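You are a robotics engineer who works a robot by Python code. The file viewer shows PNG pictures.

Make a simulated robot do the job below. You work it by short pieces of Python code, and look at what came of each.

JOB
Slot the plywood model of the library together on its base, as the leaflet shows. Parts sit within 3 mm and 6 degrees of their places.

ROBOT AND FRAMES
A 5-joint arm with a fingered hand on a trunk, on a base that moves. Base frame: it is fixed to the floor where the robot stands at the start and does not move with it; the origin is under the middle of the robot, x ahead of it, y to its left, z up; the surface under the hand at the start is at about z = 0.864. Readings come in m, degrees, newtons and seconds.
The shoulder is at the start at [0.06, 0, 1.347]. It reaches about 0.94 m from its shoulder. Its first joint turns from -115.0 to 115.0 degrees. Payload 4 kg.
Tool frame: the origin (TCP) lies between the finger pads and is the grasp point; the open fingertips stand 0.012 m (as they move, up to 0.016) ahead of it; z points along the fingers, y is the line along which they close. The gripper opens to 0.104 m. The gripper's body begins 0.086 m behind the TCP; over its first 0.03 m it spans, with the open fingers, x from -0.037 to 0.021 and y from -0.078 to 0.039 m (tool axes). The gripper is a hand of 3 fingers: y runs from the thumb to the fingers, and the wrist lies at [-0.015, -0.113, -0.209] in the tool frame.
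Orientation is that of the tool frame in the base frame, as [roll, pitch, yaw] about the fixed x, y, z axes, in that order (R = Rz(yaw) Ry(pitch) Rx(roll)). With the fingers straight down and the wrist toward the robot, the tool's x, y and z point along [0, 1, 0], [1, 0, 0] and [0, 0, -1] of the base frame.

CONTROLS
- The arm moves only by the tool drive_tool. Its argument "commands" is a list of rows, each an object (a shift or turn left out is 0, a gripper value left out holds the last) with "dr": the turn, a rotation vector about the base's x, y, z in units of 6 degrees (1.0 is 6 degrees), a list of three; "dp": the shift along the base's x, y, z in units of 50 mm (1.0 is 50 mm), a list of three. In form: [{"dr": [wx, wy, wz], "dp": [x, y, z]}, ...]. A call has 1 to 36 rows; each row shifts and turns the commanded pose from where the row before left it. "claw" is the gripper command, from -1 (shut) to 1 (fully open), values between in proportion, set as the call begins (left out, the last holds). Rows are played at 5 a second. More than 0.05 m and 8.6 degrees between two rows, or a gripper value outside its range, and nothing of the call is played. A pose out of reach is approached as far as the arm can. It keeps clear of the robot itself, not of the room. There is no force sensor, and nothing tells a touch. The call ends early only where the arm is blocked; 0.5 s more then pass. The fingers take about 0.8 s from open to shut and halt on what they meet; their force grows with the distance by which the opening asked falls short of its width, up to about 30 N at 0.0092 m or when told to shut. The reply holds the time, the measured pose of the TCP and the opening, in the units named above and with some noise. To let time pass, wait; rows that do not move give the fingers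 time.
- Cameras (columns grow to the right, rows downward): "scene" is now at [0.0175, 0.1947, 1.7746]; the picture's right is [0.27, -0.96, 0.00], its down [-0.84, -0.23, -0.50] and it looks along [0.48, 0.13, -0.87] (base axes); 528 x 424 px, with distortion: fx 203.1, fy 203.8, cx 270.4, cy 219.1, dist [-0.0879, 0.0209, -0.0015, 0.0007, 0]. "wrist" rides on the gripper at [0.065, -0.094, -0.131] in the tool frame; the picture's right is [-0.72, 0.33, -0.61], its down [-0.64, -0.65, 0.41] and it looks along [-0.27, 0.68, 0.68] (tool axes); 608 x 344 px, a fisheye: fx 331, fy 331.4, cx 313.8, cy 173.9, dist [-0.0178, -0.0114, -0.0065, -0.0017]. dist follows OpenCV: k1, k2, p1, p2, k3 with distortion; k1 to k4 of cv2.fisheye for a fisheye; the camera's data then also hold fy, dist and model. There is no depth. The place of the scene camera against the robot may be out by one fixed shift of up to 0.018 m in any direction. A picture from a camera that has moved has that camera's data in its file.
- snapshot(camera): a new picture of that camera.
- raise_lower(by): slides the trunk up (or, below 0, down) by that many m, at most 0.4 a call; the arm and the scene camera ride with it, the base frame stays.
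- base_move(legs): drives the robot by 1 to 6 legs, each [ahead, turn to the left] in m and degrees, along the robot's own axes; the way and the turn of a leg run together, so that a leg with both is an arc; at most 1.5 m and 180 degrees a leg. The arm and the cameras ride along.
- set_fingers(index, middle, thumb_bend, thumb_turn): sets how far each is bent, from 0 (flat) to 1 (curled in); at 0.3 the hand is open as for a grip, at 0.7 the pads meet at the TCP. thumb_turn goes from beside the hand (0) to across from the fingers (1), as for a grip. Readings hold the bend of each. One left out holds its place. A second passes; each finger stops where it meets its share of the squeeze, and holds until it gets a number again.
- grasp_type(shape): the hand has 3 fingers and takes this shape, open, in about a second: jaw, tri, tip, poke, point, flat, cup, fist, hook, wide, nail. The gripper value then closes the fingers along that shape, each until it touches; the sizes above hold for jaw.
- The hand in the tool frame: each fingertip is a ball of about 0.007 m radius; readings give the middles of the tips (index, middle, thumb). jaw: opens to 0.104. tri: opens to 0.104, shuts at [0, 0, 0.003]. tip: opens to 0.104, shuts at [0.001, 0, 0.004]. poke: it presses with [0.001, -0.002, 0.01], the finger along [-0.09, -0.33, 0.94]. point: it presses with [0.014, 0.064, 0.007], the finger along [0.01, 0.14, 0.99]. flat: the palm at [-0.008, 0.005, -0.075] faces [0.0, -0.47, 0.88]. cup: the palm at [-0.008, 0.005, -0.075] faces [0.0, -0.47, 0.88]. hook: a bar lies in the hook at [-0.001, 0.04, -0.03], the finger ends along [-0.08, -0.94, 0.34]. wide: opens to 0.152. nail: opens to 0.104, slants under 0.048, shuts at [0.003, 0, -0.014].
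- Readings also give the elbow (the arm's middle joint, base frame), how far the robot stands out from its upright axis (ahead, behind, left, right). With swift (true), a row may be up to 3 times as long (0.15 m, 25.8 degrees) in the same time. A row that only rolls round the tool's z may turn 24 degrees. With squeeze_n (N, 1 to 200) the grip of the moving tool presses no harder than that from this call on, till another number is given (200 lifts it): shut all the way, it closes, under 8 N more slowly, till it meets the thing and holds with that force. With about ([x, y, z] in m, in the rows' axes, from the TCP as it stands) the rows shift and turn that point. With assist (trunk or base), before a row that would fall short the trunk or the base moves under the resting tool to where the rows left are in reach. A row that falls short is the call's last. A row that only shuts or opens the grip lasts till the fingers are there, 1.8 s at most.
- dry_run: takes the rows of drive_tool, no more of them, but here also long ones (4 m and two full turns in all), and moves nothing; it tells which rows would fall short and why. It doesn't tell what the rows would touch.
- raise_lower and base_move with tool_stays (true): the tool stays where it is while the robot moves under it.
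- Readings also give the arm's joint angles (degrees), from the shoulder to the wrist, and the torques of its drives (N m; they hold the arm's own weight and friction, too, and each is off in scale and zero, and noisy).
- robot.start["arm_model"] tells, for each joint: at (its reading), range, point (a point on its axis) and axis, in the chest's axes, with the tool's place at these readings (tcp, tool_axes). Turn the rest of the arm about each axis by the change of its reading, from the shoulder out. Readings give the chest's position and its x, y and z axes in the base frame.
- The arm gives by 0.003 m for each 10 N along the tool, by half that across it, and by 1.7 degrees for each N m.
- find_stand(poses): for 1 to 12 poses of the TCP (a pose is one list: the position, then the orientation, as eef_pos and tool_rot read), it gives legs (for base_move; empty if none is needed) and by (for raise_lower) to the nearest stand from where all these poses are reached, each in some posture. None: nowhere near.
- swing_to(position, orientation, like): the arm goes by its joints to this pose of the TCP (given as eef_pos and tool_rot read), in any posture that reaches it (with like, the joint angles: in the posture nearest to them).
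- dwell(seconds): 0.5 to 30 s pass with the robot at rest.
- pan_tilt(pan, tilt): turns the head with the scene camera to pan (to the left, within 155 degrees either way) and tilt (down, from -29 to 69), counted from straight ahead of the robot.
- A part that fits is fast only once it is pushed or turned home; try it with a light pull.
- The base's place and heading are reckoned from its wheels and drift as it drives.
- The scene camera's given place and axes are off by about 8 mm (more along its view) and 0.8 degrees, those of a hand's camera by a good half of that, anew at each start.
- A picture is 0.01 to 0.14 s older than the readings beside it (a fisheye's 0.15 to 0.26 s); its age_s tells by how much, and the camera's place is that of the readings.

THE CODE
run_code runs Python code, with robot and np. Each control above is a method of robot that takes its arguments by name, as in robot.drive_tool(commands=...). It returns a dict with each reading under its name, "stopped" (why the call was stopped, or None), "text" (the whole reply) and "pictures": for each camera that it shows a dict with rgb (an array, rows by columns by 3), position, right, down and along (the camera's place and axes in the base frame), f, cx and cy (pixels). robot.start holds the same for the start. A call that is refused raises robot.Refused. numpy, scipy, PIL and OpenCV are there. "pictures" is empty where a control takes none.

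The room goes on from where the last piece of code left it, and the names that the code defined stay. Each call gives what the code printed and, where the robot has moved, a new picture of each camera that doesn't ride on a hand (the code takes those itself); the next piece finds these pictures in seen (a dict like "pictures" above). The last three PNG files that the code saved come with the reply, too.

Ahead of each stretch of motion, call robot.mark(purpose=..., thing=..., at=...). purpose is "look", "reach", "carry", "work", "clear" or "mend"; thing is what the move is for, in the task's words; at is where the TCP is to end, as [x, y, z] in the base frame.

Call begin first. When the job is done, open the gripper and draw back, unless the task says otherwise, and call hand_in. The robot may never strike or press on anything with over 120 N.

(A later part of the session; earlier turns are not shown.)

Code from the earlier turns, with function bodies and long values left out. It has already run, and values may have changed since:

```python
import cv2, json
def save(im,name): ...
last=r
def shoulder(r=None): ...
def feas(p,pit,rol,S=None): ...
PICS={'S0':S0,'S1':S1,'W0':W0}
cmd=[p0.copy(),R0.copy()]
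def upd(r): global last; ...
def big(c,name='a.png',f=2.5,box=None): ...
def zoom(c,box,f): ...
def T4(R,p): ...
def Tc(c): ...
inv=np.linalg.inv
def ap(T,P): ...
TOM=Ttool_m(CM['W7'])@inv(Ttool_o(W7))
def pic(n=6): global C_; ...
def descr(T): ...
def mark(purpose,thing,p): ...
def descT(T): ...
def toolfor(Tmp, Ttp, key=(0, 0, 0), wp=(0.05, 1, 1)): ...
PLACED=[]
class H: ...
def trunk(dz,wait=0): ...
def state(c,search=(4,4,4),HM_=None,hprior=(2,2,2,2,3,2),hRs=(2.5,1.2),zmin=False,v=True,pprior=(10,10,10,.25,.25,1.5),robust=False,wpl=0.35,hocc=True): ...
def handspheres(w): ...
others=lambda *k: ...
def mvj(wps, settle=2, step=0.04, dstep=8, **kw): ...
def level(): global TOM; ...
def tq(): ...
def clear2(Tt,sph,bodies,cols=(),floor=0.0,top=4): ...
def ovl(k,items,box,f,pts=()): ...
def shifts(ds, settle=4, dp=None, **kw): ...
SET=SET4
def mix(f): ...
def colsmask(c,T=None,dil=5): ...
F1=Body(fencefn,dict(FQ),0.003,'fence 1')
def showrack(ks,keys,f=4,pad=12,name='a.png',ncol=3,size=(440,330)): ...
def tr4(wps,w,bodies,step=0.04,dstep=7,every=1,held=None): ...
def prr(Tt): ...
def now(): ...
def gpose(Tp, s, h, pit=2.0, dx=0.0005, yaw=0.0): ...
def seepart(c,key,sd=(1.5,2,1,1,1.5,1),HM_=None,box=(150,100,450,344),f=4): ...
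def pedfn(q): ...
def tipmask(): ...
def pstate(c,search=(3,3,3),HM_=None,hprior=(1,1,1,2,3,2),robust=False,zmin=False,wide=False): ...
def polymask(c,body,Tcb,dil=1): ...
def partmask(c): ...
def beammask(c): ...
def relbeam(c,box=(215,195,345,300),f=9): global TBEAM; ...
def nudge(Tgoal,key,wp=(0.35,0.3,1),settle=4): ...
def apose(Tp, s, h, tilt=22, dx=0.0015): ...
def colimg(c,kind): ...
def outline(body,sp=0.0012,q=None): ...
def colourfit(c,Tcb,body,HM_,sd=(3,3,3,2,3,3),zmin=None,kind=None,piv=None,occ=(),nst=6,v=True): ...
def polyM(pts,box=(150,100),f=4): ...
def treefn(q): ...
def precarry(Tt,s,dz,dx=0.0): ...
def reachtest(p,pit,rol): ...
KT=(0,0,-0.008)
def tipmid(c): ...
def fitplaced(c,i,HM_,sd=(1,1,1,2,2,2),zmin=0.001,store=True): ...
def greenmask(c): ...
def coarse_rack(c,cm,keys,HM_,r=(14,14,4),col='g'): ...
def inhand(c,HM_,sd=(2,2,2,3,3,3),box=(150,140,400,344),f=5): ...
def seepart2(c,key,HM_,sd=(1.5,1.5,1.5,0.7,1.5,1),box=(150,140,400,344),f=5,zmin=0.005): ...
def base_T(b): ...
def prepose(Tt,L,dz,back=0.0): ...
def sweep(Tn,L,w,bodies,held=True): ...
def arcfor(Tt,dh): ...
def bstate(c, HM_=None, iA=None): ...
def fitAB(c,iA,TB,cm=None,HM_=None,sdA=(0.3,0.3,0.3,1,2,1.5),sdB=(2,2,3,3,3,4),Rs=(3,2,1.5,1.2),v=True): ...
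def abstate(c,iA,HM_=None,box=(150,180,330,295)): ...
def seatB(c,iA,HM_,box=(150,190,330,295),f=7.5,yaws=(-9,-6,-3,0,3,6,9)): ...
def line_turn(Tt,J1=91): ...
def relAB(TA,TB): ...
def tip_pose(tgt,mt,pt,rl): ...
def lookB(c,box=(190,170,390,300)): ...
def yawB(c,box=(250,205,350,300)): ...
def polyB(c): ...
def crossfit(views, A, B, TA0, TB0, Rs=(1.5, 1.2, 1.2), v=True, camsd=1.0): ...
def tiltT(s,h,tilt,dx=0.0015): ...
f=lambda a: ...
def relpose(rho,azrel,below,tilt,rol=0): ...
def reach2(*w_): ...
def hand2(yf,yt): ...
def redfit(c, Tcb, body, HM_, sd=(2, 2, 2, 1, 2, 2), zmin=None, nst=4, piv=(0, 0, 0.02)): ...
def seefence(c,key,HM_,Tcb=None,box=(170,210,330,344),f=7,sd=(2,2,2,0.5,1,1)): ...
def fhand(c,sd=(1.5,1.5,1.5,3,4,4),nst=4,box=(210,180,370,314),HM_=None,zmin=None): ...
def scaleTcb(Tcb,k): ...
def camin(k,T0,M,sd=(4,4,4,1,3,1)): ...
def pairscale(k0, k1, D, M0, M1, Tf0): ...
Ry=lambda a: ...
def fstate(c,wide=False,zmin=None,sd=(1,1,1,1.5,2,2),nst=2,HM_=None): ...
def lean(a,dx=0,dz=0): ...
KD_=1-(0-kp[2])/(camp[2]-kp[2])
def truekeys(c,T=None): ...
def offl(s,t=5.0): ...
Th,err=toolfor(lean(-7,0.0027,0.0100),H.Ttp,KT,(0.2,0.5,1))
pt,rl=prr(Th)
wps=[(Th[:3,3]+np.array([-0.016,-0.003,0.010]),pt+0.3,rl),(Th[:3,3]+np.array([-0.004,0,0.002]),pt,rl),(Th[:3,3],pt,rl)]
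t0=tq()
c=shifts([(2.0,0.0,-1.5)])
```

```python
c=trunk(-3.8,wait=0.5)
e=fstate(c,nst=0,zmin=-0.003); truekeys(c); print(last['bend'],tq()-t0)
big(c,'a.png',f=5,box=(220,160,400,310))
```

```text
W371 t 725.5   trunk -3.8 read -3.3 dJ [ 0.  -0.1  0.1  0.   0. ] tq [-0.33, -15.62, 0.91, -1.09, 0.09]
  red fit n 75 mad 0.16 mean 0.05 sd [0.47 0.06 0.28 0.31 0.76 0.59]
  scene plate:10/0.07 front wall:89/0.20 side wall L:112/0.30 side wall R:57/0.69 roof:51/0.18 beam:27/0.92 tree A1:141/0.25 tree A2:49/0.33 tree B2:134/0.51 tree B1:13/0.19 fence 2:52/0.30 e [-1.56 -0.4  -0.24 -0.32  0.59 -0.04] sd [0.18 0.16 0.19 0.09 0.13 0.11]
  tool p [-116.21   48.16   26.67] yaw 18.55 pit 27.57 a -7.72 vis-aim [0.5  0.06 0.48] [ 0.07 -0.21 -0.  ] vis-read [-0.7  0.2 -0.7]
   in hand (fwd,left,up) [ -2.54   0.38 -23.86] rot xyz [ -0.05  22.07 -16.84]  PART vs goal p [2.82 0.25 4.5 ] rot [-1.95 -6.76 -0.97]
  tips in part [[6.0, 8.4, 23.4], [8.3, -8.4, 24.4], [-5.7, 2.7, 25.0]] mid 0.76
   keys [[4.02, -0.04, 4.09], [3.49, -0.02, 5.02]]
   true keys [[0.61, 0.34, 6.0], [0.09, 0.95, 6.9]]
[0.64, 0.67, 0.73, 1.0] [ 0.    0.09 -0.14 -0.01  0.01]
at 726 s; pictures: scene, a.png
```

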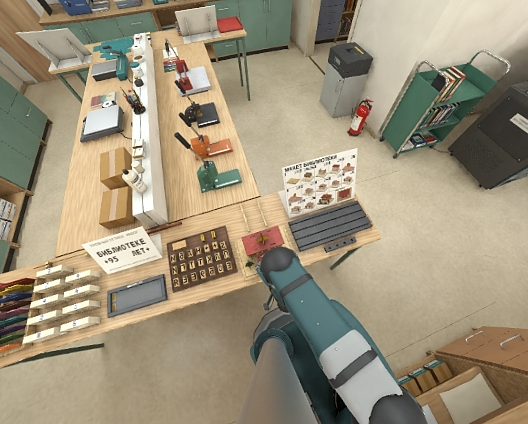

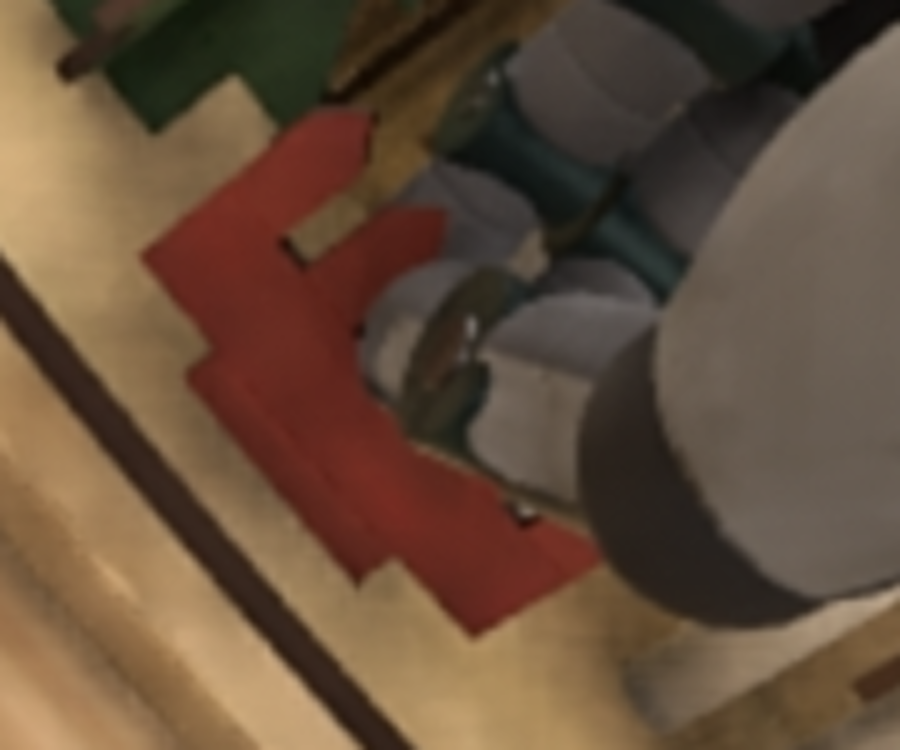

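```python
Tt=TOM@T4(cmd[1],cmd[0])
for dz in (0,-3.5,-5):
    T1=T4(np.eye(3),[0,0,dz*1e-3])@Tt
    print(dz,[ (yf,clear2(T1,hand2(yf,-0.010),PLACED,SET,top=2)) for yf in (0.0105,0.0115,0.0135,0.0155)])
P,r_,n=hand2(0.018,-0.01); k=np.array([x=='index' for x in n]); print('index open',clear2(T1,(P[k],r_[k],['index']*k.sum()),PLACED,SET,top=2))
```

```text
0 [(0.0105, [(4.9, 'beam', 'middle'), (11.9, 'floor', 'thumb')]), (0.0115, [(4.4, 'beam', 'middle'), (11.9, 'floor', 'thumb')]), (0.0135, [(3.5, 'beam', 'middle'), (11.9, 'floor', 'thumb')]), (0.0155, [(2.7, 'beam', 'middle'), (11.9, 'floor', 'thumb')])]
-3.5 [(0.0105, [(4.7, 'beam', 'middle'), (8.4, 'floor', 'thumb')]), (0.0115, [(4.2, 'beam', 'middle'), (8.4, 'floor', 'thumb')]), (0.0135, [(3.2, 'beam', 'middle'), (8.4, 'floor', 'thumb')]), (0.0155, [(2.2, 'beam', 'middle'), (8.4, 'floor', 'thumb')])]
-5 [(0.0105, [(4.7, 'beam', 'middle'), (6.9, 'floor', 'thumb')]), (0.0115, [(4.2, 'beam', 'middle'), (6.9, 'floor', 'thumb')]), (0.0135, [(3.2, 'beam', 'middle'), (6.9, 'floor', 'thumb')]), (0.0155, [(2.1, 'beam', 'middle'), (6.9, 'floor', 'thumb')])]
index open [(8.9, 'beam', 'index'), (18.8, 'floor', 'index')]
at 726 s; pictures: none, as the robot has not moved
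```

```python
c=trunk(-3.6,wait=0.5)
e=fstate(c,nst=0,zmin=0.0); truekeys(c); print(last['bend'],tq()-t0)
big(c,'a.png',f=5,box=(220,160,400,310))
```

```text
W372 t 726.7   trunk -3.6 read -3.3 dJ [ 0.  -0.1  0.   0.1  0. ] tq [-0.39, -15.99, 0.92, -1.17, 0.11]
  red fit n 59 mad 0.20 mean 0.05 sd [0.5  0.06 0.34 0.36 1.46 0.79]
  scene plate:11/0.10 front wall:80/0.33 side wall L:127/0.34 side wall R:56/0.59 roof:50/0.60 beam:13/1.04 tree A1:149/0.22 tree A2:52/0.25 tree B2:135/0.58 tree B1:17/0.14 fence 2:62/0.29 e [-2.12  0.39  0.49 -0.24 -0.05  0.14] sd [0.18 0.16 0.2  0.09 0.13 0.11]
  tool p [-115.81   48.33   23.36] yaw 18.33 pit 26.96 a -7.60 vis-aim [0.4  0.17 0.29] [-0.09  0.61 -0.17] vis-read [ 0.3 -0.2  0.8]
   in hand (fwd,left,up) [ -2.83   0.31 -23.79] rot xyz [ -0.3   22.29 -16.87]  PART vs goal p [2.73 0.2  1.02] rot [-2.31 -5.96 -1.22]
  tips in part [[6.2, 8.5, 23.5], [8.5, -8.4, 24.5], [-5.5, 2.7, 25.1]] mid 0.93
   keys [[3.88, -0.14, 0.52], [3.23, -0.11, 1.62]]
   true keys [[0.5, 0.26, 2.46], [-0.14, 0.88, 3.54]]
[0.64, 0.67, 0.73, 1.0] [-0.06 -0.28 -0.13 -0.09  0.03]
at 727 s; pictures: scene, a.png
```

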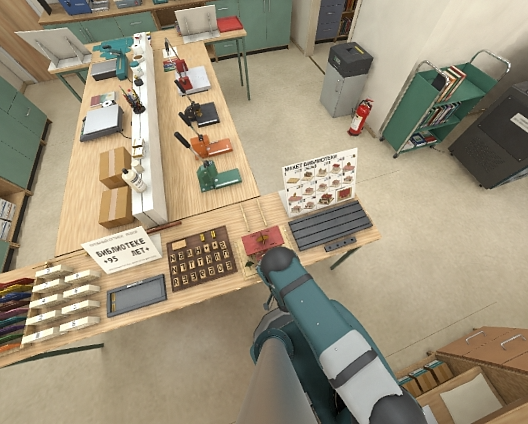

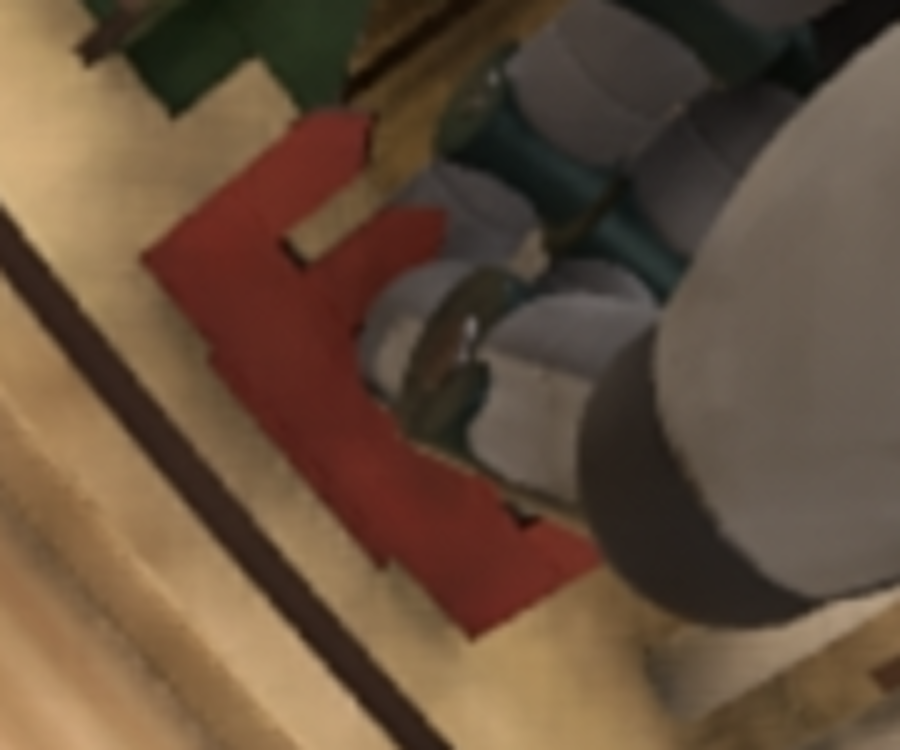

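```python
mark('clear','left fence',now()[0]+np.array([-0.06,0,0.05]))
r=upd(robot.set_fingers(index=0.61,middle=0.638,thumb_bend=0.69)); c=pic()
print(r['bend'],r['fingertips'],tq()-t0)
big(c,'a.png',f=4,box=(180,80,420,310))
H.body=None
Tt=TOM@T4(cmd[1],cmd[0])
for d in ((0,0,0),(-1.2,0,6),(-2.5,0,13),(-4,0,18),(-9,0,23),(-22,0,28),(-60,0,45)):
    T1=T4(np.eye(3),np.array(d)*1e-3)@Tt
    print(d,clear2(T1,hand2(0.015,-0.010),PLACED+[(F1,H.goal)],SET,top=3))
```

```text
[0.61, 0.63, 0.68, 1.0] [[0.0057, 0.0194, 0.0036], [-0.0102, 0.0175, 0.0037], [-0.0011, -0.0104, 0.0026]] [-0.04  0.13 -0.09 -0.01  0.03]
(0, 0, 0) [(-1.3, 'fence 1', 'index'), (1.5, 'beam', 'middle'), (8.7, 'floor', 'thumb')]
(-1.2, 0, 6) [(-2.4, 'fence 1', 'index'), (3.7, 'beam', 'middle'), (13.0, 'col3', 'middle')]
(-2.5, 0, 13) [(0.8, 'fence 1', 'index'), (6.0, 'beam', 'middle'), (15.3, 'col3', 'middle')]
(-4, 0, 18) [(5.2, 'fence 1', 'index'), (8.3, 'beam', 'middle'), (17.4, 'col3', 'middle')]
(-9, 0, 23) [(10.0, 'fence 1', 'index'), (13.8, 'beam', 'middle'), (23.1, 'col3', 'middle')]
(-22, 0, 28) [(18.7, 'fence 1', 'index'), (27.5, 'beam', 'middle'), (36.6, 'col3', 'middle')]
(-60, 0, 45) [(53.7, 'floor', 'thumb'), (55.6, 'fence 1', 'middle'), (67.2, 'beam', 'middle')]
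at 728 s; pictures: scene, a.png
```

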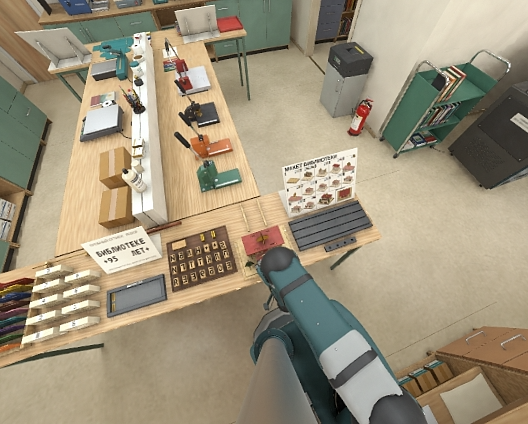

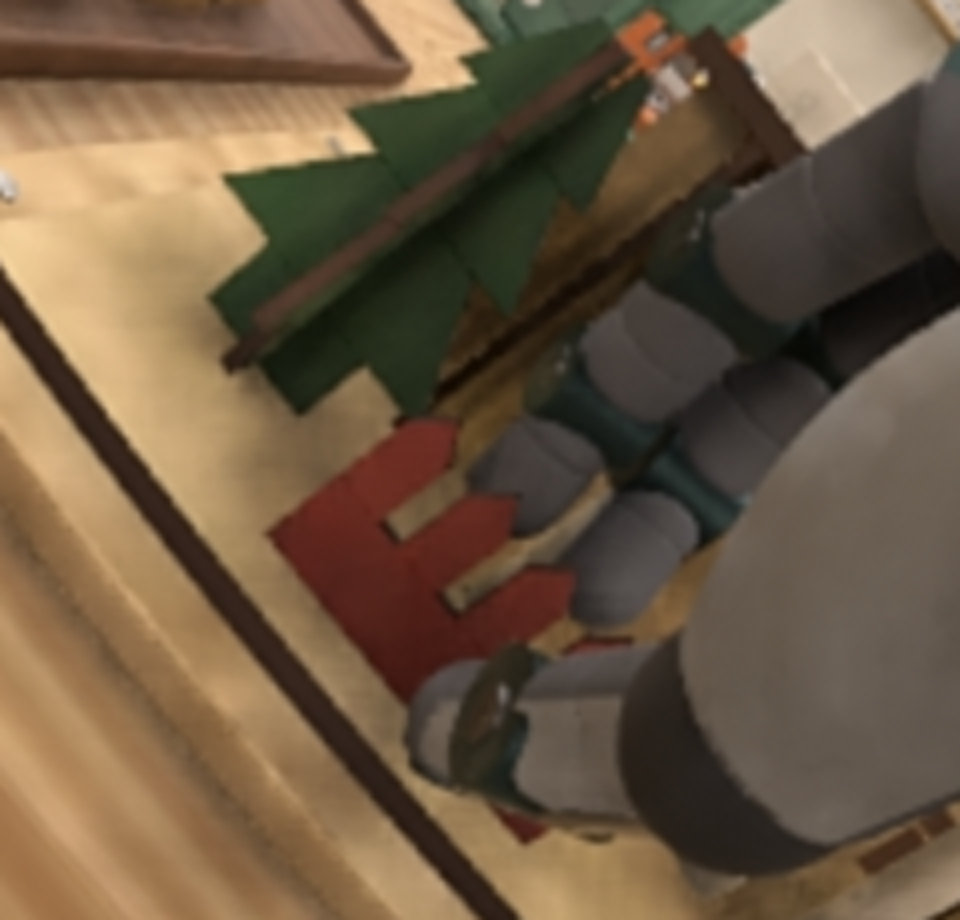

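```python
PLACED.append((F1,H.goal.copy()))
p0,pt,rl=now(); print(p0,pt,rl)
mm=lambda *d:p0+np.array(d)*1e-3
wA=[(mm(-1,0,6),pt,rl),(mm(-2,0,13),pt,rl),(mm(-3.5,0,19),pt,rl),(mm(-10,0,26),pt,rl),(mm(-28,-5,34),pt,rl),(mm(-54,-25,42),pt,rl*0.6)]
pF=np.array([-0.200,-0.045,0.068])
rows=tr4(wA+[(pF,27,0)],0.02,PLACED)
for w in (wA[-1],(pF,27,0)):
    po=ap(inv(TOM),w[0]); T1=TOM@T4(feas(po,w[1],w[2],shoulder()),po); print(clear2(T1,handspheres(0.104),PLACED,SET,top=2))
```

```text
[-0.1157  0.0484  0.0234] 27.370520670836832 -7.728257504822397
0 p [-116.72   48.44   29.41] yaw 18.38 pit 26.98 a -7.54 wd 0.498 [(-0.1, 'fence 1', 'index')] 
1 p [-117.72   48.44   36.41] yaw 18.41 pit 26.98 a -7.54 wd 0.492 [(3.0, 'fence 1', 'index')] 
2 p [-119.22   48.44   42.41] yaw 18.46 pit 26.98 a -7.54 wd 0.486 [(6.3, 'beam', 'middle')] 
3 p [-125.72   48.44   49.41] yaw 18.63 pit 26.98 a -7.54 wd 0.477 [(13.7, 'beam', 'middle')] 
4 p [-143.72   43.44   57.41] yaw 18.47 pit 26.98 a -7.54 wd 0.460 [(26.7, 'fence 1', 'middle')] 
5 p [-169.72   23.44   65.41] yaw 13.36 pit 27.23 a -4.42 wd 0.439 [(46.8, 'floor', 'thumb')] 
6 p [-184.86  -10.78   66.7 ] yaw 6.27 pit 27.13 a -2.07 wd 0.429 [(48.1, 'floor', 'thumb')] 
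7 p [-200.  -45.   68.] yaw -1.33 pit 26.95 a 0.27 wd 0.421 [(49.4, 'floor', 'thumb')] 
every row is in reach
[(27.6, 'floor', 'thumb'), (30.3, 'beam', 'middle')]
[(30.4, 'floor', 'thumb'), (58.0, 'beam', 'index')]
at 728 s; pictures: scene
```

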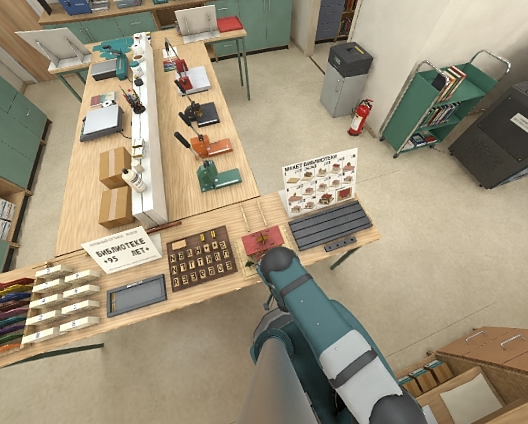

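```python
mark('clear','left fence',pF)
c1=mvj(wA,settle=0,dstep=7)
c=mvj([(pF,27,0)],settle=4,dstep=7,step=0.03,claw=1)
big(c,'a.png',f=2.5)
```

```text
W374 t 729.3   open 0.0136 J [-90.6, 93.9, 115.1, -93.4, -4.6]
W375 t 730.7   open 0.0967 J [-79.7, 97.2, 118.0, -99.1, -0.2]
at 735 s; pictures: scene, a.png
```

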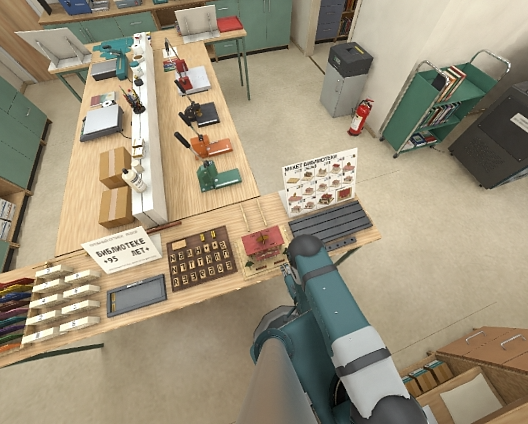

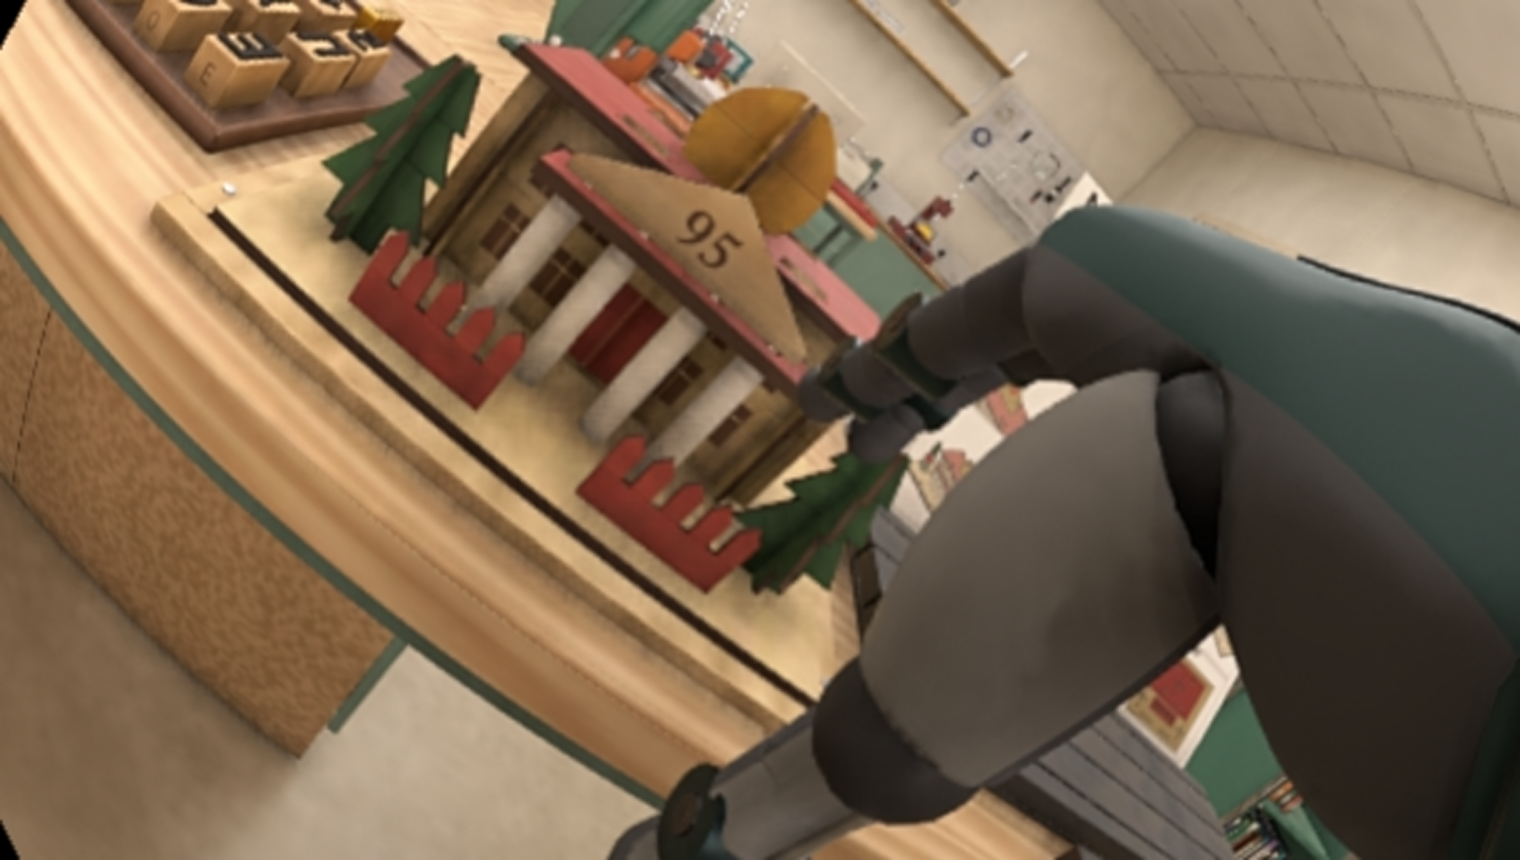

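```python
c=pic(10); print(last['opening'])
HMo=np.zeros((344,608),np.uint8)
cv2.fillPoly(HMo,[np.array([[312,150],[340,125],[405,92],[425,75],[608,115],[608,344],[225,344],[262,300],[318,272],[338,255],[345,225],[360,192],[335,187],[330,172],[315,168]],np.int32)],1); HMo=HMo>0
level(); cm=state(c,search=(4,4,4),HM_=HMo|(colsmask(c)&~beammask(c)),pprior=(10,10,10,.4,.4,1.5)); T=Tc(cm); camp=T[:3,3]
for i,(b,Tp) in enumerate(PLACED):
    try:
        if 'fence' in b.name:
            Tcb,o=redfit(c,inv(Tp)@T,b,HMo,sd=(2,2,2,2,3,2),zmin=0.0005); Tn=T@inv(Tcb); print(b.name,descT(Tn),'scaled',((camp+(Tn[:3,3]-camp)*KD_)*1e3).round(1))
        elif b.name not in('back wall',): fitplaced(c,i,HMo,store=False)
    except Exception as ex: print(b.name,'no fit',ex)
save(ovl(c['name'],[(b,inv(T_)@T,(0,255,255)) for b,T_ in PLACED if 'wall' not in b.name],(110,5,380,250),5.5),'a.png')
im=cv2.warpAffine(zoom(c,(70,0,400,290),5),cv2.getRotationMatrix2D((850,650),41,1),(1650,1250),flags=cv2.INTER_CUBIC); save(im[150:1150],'b.png')
```

```text
0.0967
  scene plate:46/0.11 front wall:165/0.28 back wall:9/0.61 side wall L:92/0.11 side wall R:50/1.02 roof:174/0.16 dome A:63/0.48 dome B:44/0.26 beam:128/0.58 pediment:59/0.95 tree A1:92/0.42 tree A2:35/0.41 tree B2:91/0.30 tree B1:52/0.54 fence 2:71/0.68 fence 1:79/0.40 e [-2.05  0.03 -0.86 -0.08  0.53 -0.31] sd [0.25 0.17 0.12 0.08 0.09 0.13]
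  tool p [-201.71  -47.63   63.95] yaw -1.02 pit 27.45 a -0.04  vis-read [ 0.7 -0.2 -1.1]
  fit front wall n 228 mad 0.12 e [ 0.08 -0.01  0.01  0.01 -0.17  0.02] sd [0.35 0.07 0.1  0.11 0.5  0.24] 
   front wall p [-34.16  -0.37   0.56] rot [ 0.25 -0.28  0.9 ]
  fit side wall L n 91 mad 0.08 e [ 0.25  0.09  0.   -0.12 -0.    0.33] sd [0.58 0.99 1.   1.95 0.41 0.7 ] 
   side wall L p [-0.22 75.43  1.29] rot [-0.34 -0.13 90.95]
  fit side wall R n 49 mad 0.13 e [-0.04  0.04 -0.01 -0.08 -0.02 -0.08] sd [0.81 0.99 0.99 1.87 0.75 0.98] 
   side wall R p [ -0.07 -75.31   1.5 ] rot [ 0.09  0.09 88.9 ]
  fit roof n 177 mad 0.10 e [-0.1   0.6  -0.71  0.72  0.01 -0.1 ] sd [0.14 0.55 0.95 0.67 0.06 0.11] 
   roof p [-1.86  1.23 83.31] rot [ 0.85 90.08 -1.34]
  fit dome A n 63 mad 0.20 e [-0.01  0.05 -0.03  0.08 -0.47 -0.3 ] sd [0.81 0.24 0.12 0.55 1.82 1.74] 
   dome A p [ 0.6   1.2  84.99] rot [ 1.35 -1.04 -0.27]
  fit dome B n 53 mad 0.28 e [-0.11  0.04  0.04 -0.01  0.17 -0.1 ] sd [0.19 1.   1.   2.   0.33 0.3 ] 
   dome B p [-0.68 -2.13 85.39] rot [-2.54  1.61 87.68]
  fit beam n 131 mad 0.08 e [-0.06 -0.01 -0.41  0.08  0.16 -0.02] sd [0.28 0.32 0.92 1.3  0.68 0.32] 
   beam p [-70.53  -1.12  64.89] rot [ 0.51 91.02 -0.67]
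  fit pediment n 67 mad 0.14 e [-0.02  0.04  0.03 -0.01 -0.13 -0.  ] sd [0.94 0.21 0.19 0.26 1.87 1.61] 
   pediment p [-68.94  -1.04  67.77] rot [-0.05 -0.65  1.54]
  fit tree A1 n 100 mad 0.24 e [-0.53 -0.22  0.41  0.21 -0.79  0.9 ] sd [0.75 0.27 0.38 0.25 0.91 0.9 ] 
   tree A1 p [-79.05  96.9    0.9 ] rot [ 0.49 -1.97  2.75]
  fit tree A2 n 37 mad 0.10 e [-0.01  0.04  0.01  0.07 -0.1   0.22] sd [0.81 0.48 0.4  0.45 1.07 1.4 ] 
   tree A2 p [-77.98 -97.69  -0.04] rot [ 0.23 -0.3   1.24]
  fit tree B2 n 93 mad 0.29 e [ 0.04 -0.09  0.01  0.22  0.06  0.09] sd [0.38 0.92 0.77 1.57 0.56 1.  ] 
   tree B2 p [-78.22  97.91  -0.54] rot [ 1.33  2.49 89.2 ]
  fit tree B1 n 48 mad 0.28 e [ 0.08 -0.12  0.21  0.44 -0.11  0.39] sd [0.56 0.9  0.91 1.73 0.8  1.38] 
   tree B1 p [-77.86 -96.97   0.9 ] rot [ 2.48  0.73 90.96]
  red fit n 176 mad 0.16 mean 0.08 sd [0.86 0.25 0.44 0.4  1.2  0.79]
fence 2 p [-107.91  -48.73   -1.51] rot [-0.75 -1.58 -0.82] scaled [-112.8  -47.3    1.3]
  red fit n 177 mad 0.14 mean 0.04 sd [0.64 0.1  0.35 0.35 1.18 0.74]
fence 1 p [-107.61   48.17   -1.22] rot [ 0.25 -3.11 -0.39] scaled [-112.5   47.5    1.6]
at 742 s; pictures: a.png, b.png
```

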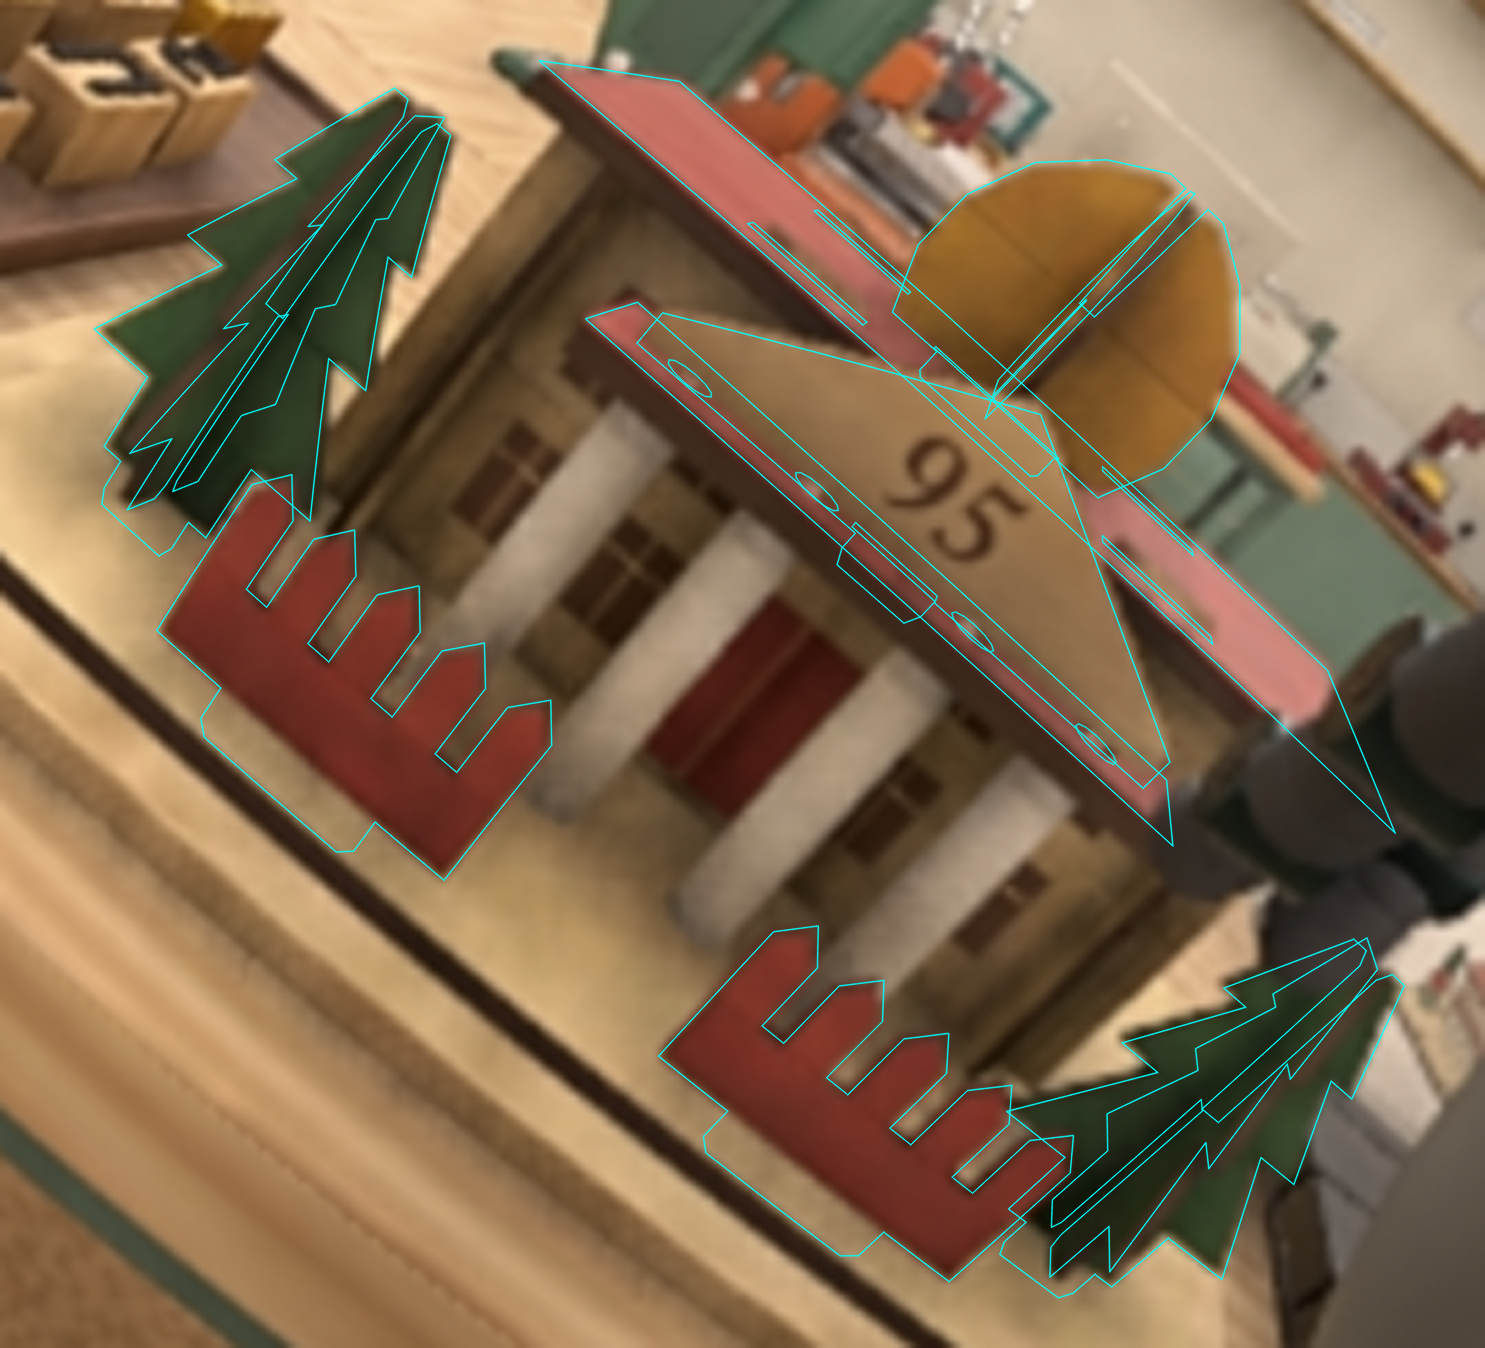

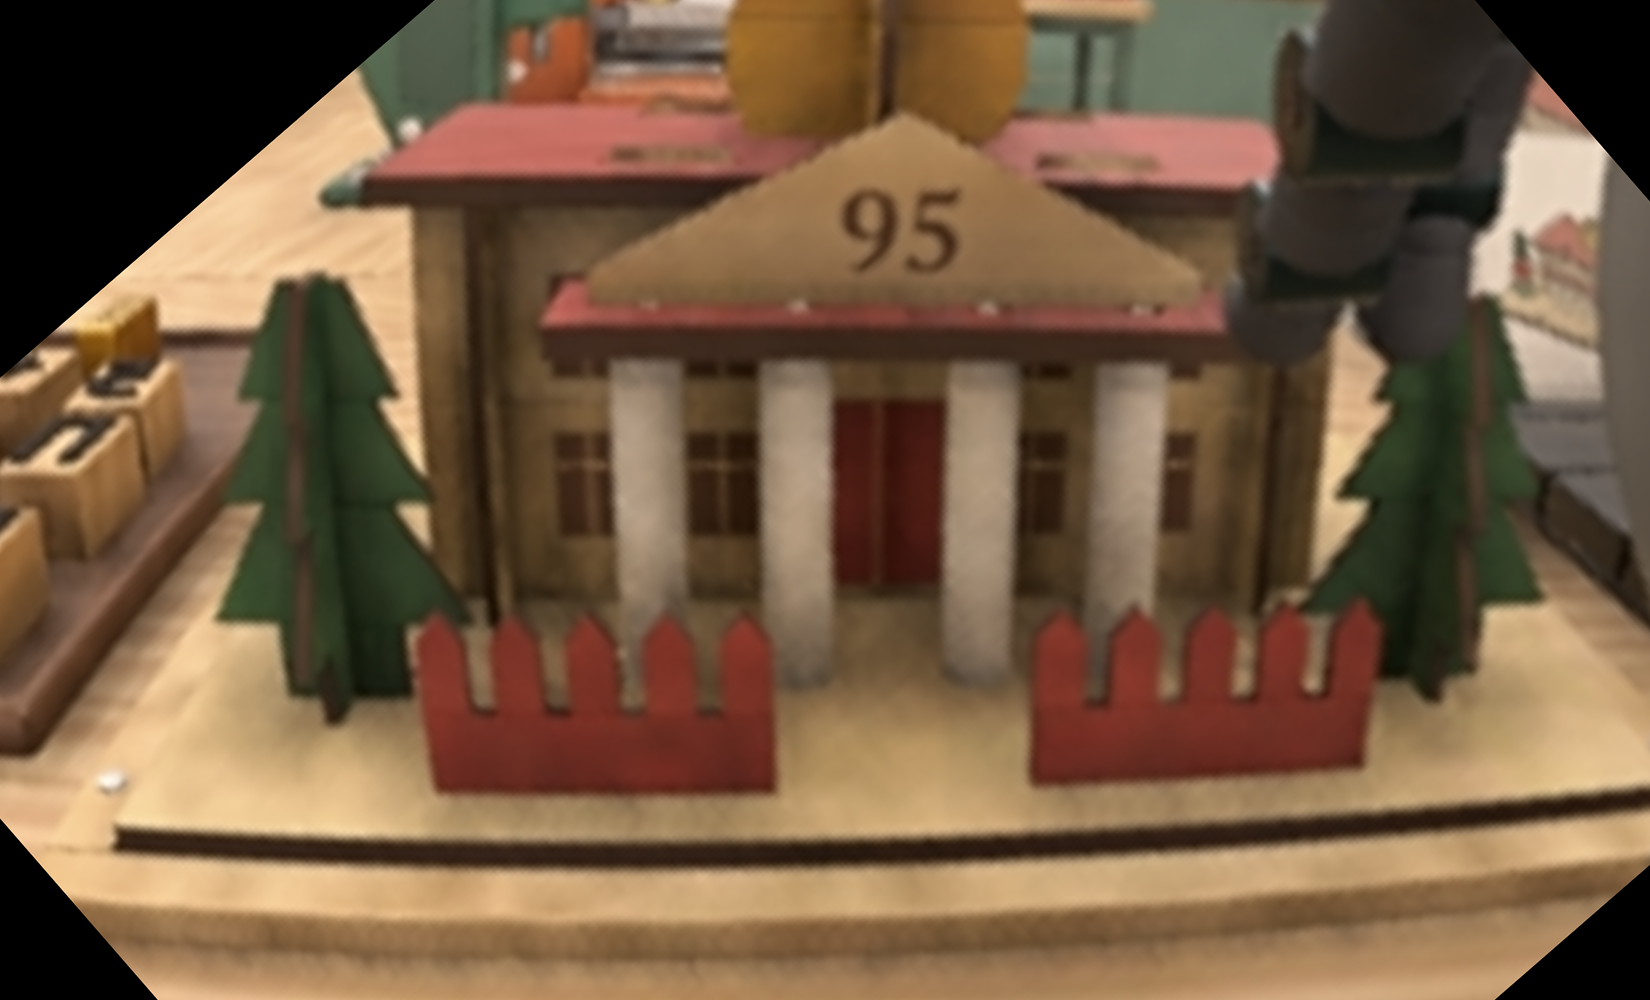

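```python
ca=PICS['W375']; cb_=c; c=pic(10)
for x in (ca,cb_,c): print(x['name'],x['r']['time'],x['r']['opening'],x['r']['bend'],x['r']['eef_pos'],x['r']['joint angles'],x['r']['chest position'])
def dif(a,b):
    A=cv2.GaussianBlur(a['rgb'].astype(np.float32),(0,0),0.8); B=cv2.GaussianBlur(b['rgb'].astype(np.float32),(0,0),0.8); B*=A.mean()/B.mean()
    return np.clip(np.abs(A-B)*12,0,255).astype(np.uint8)
save(cv2.resize(np.vstack([dif(ca,cb_),dif(cb_,c)]),None,fx=2,fy=2),'a.png')
```

```text
W375 730.7 0.0967 [0.31, 0.3, 0.34, 0.97] [0.2132, 0.1568, 0.9369] [-79.7, 97.2, 0.0, 118.0, 0.0, -99.1, -0.2] [-0.1058, -0.0252, 1.4625]
W376 730.7 0.0967 [0.31, 0.3, 0.34, 0.97] [0.2132, 0.1568, 0.9369] [-79.7, 97.2, 0.0, 118.0, 0.0, -99.1, -0.2] [-0.1058, -0.0252, 1.4625]
W377 730.7 0.0967 [0.31, 0.3, 0.34, 0.97] [0.2132, 0.1568, 0.9369] [-79.7, 97.2, 0.0, 118.0, 0.0, -99.1, -0.2] [-0.1058, -0.0252, 1.4625]
at 750 s; pictures: a.png
```

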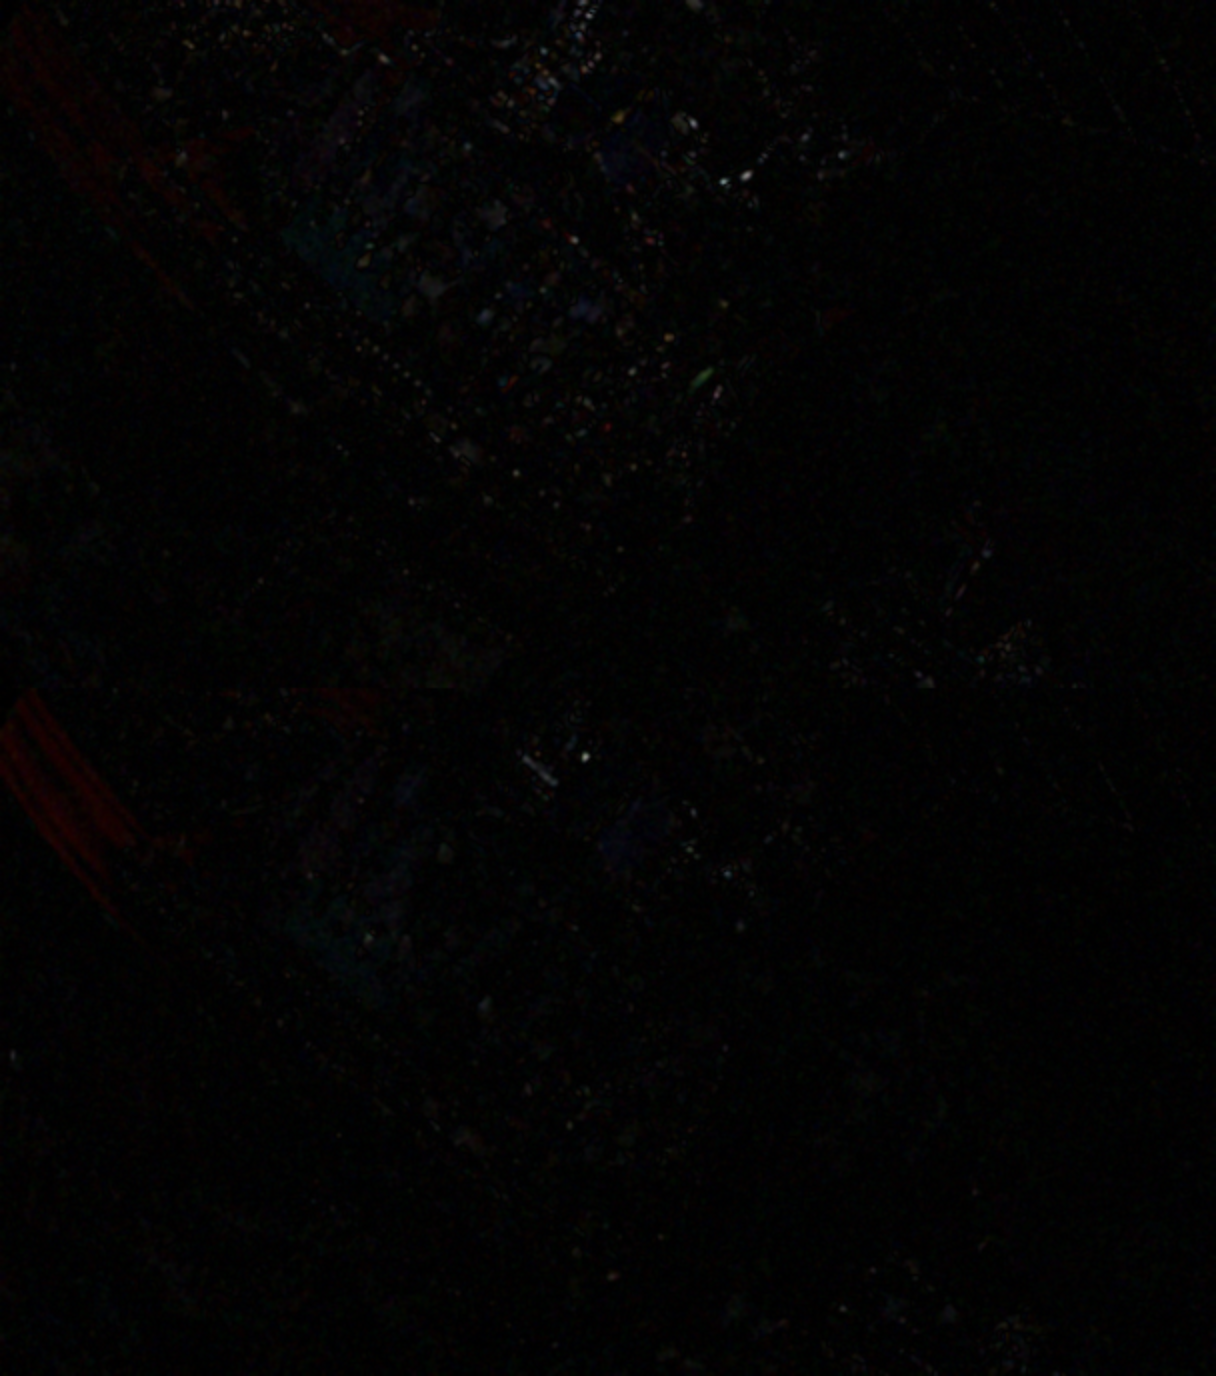

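```python
r=robot.snapshot(camera='scene'); print({k:v for k,v in r.items() if k not in('pictures','text')}); print(r['text'][:600])
ims=[r['pictures']['scene']['rgb'].astype(np.float32)]+[robot.snapshot(camera='scene')['pictures']['scene']['rgb'].astype(np.float32) for _ in range(2)]
im=np.mean(ims,0).astype(np.uint8)
save(cv2.resize(im[140:310,150:390],None,fx=6,fy=6,interpolation=cv2.INTER_CUBIC),'a.png')
im0=robot.start['pictures']['scene']['rgb']; save(cv2.resize(im0,None,fx=2.5,fy=2.5,interpolation=cv2.INTER_CUBIC),'b.png')
```

```text
{'stopped': None, 'taken': ''}
taken
at 753 s; pictures: a.png, b.png
```

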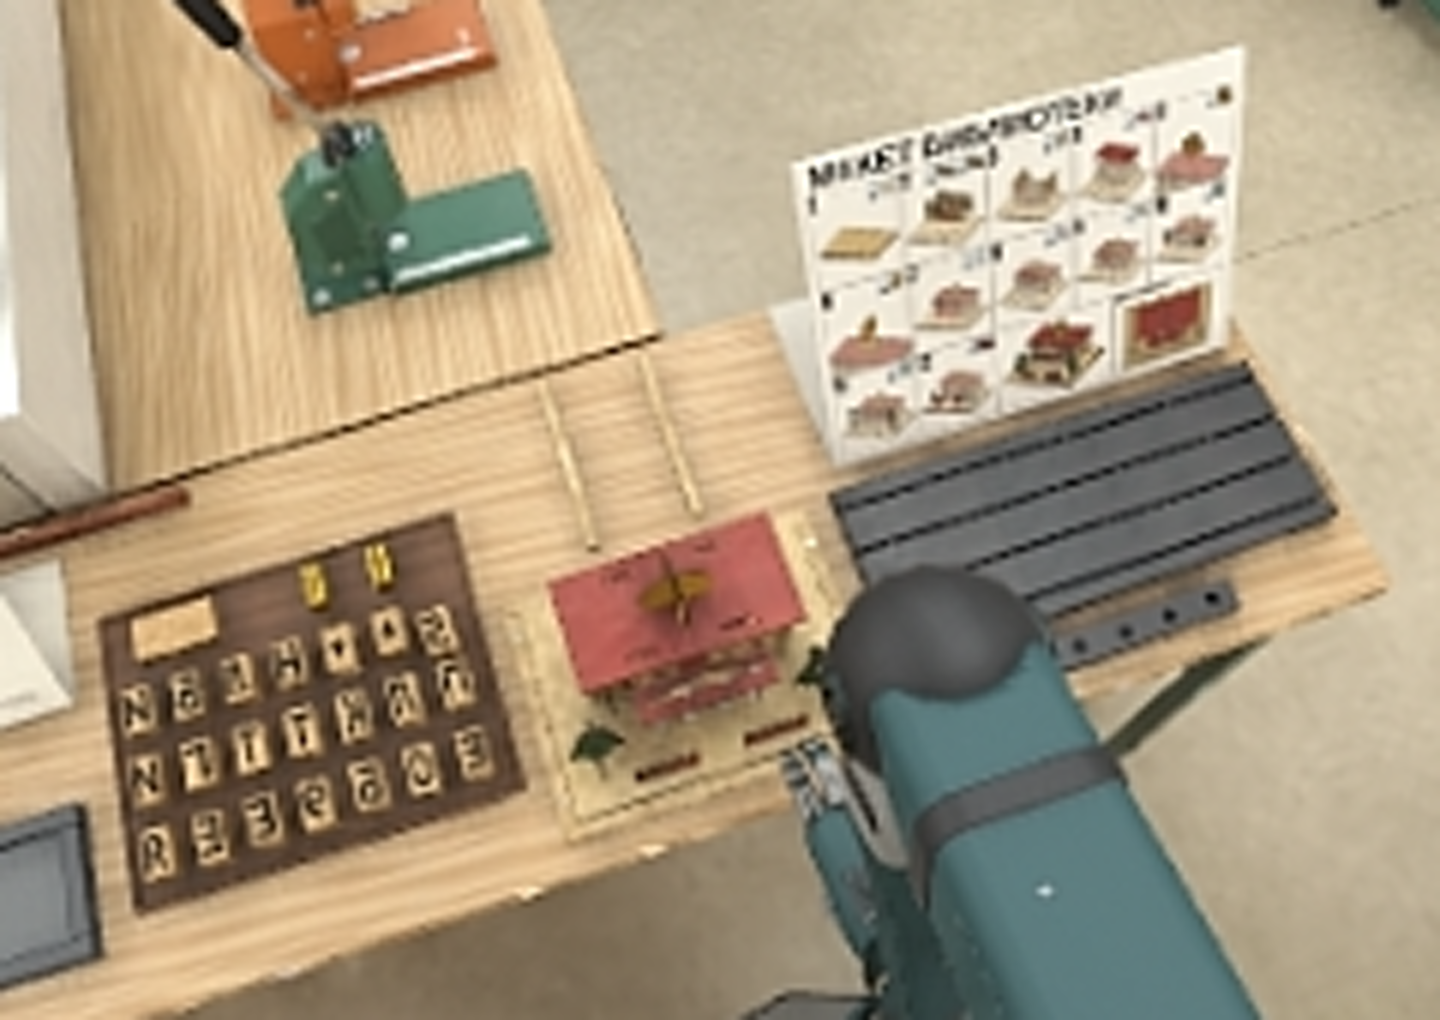

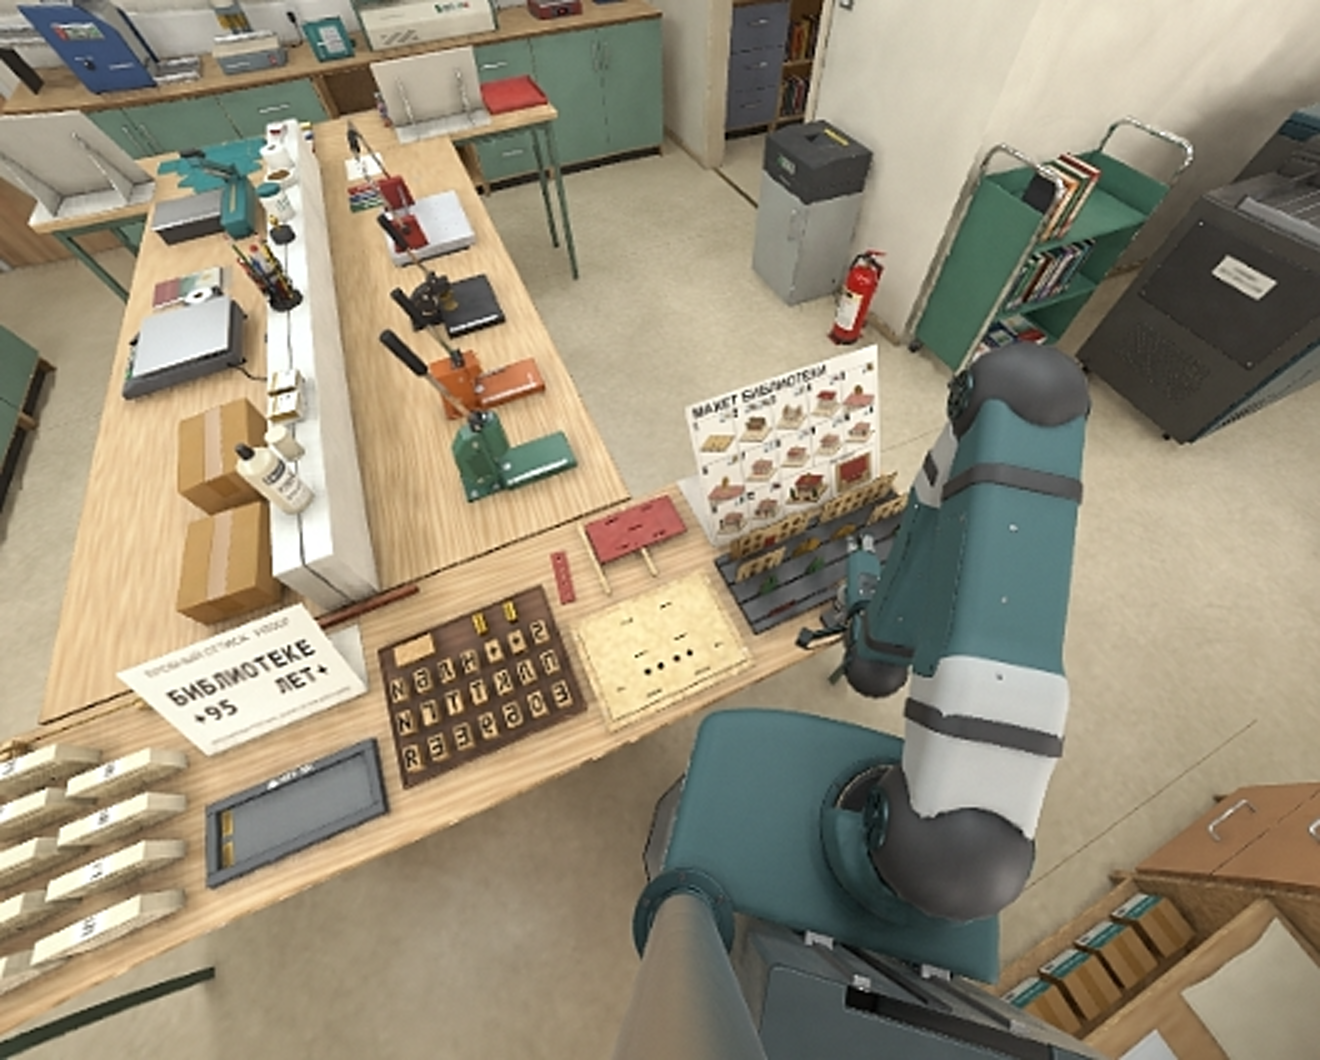

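```python
r=upd(robot.dwell(seconds=1)); print(r['time'],r['opening'],r['bend'],r['fingertips'],r['joint torques'],r['eef_pos'])
c=pic(8); level(); cm=state(c,search=(3,3,3),HM_=HMo|(colsmask(c)&~beammask(c)),pprior=(10,10,10,.4,.4,1.5)); T=Tc(cm)
for b,Tp in PLACED[-2:]:
    Tcb,o=redfit(c,inv(Tp)@T,b,HMo,sd=(2,2,2,2,3,2),zmin=0.0005); print(b.name,descT(T@inv(Tcb)))
save(cv2.resize(dif(PICS['W375'],c),None,fx=2,fy=2),'a.png')
```

```text
756.3 0.0967 [0.31, 0.3, 0.34, 0.97] [[0.0058, 0.0565, 0.003], [-0.0104, 0.0587, 0.0039], [0.0, -0.0603, 0.0013]] [-0.23, -13.86, -1.17, 3.02, -0.06, -1.08, 0.1] [0.2135, 0.1571, 0.9367]
  scene plate:46/0.11 front wall:161/0.28 back wall:8/0.79 side wall L:92/0.10 side wall R:51/1.02 roof:176/0.16 dome A:63/0.44 dome B:44/0.26 beam:131/0.61 pediment:60/0.97 tree A1:90/0.40 tree A2:36/0.34 tree B2:93/0.29 tree B1:54/0.58 fence 2:70/0.69 fence 1:80/0.39 e [-0.56 -0.1  -0.92 -0.09  0.52 -0.  ] sd [0.24 0.17 0.12 0.07 0.09 0.13]
  tool p [-201.72  -47.65   63.97] yaw -1.01 pit 27.45 a -0.03  vis-read [-0. -0.  0.]
  red fit n 176 mad 0.16 mean 0.06 sd [0.81 0.23 0.42 0.38 1.25 0.78]
fence 2 p [-107.5   -48.91   -1.62] rot [-0.91 -1.71 -0.95]
  red fit n 175 mad 0.16 mean 0.02 sd [0.64 0.1  0.35 0.36 1.2  0.75]
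fence 1 p [-107.94   48.19   -1.01] rot [ 0.41 -3.32 -0.34]
at 762 s; pictures: scene, a.png
```

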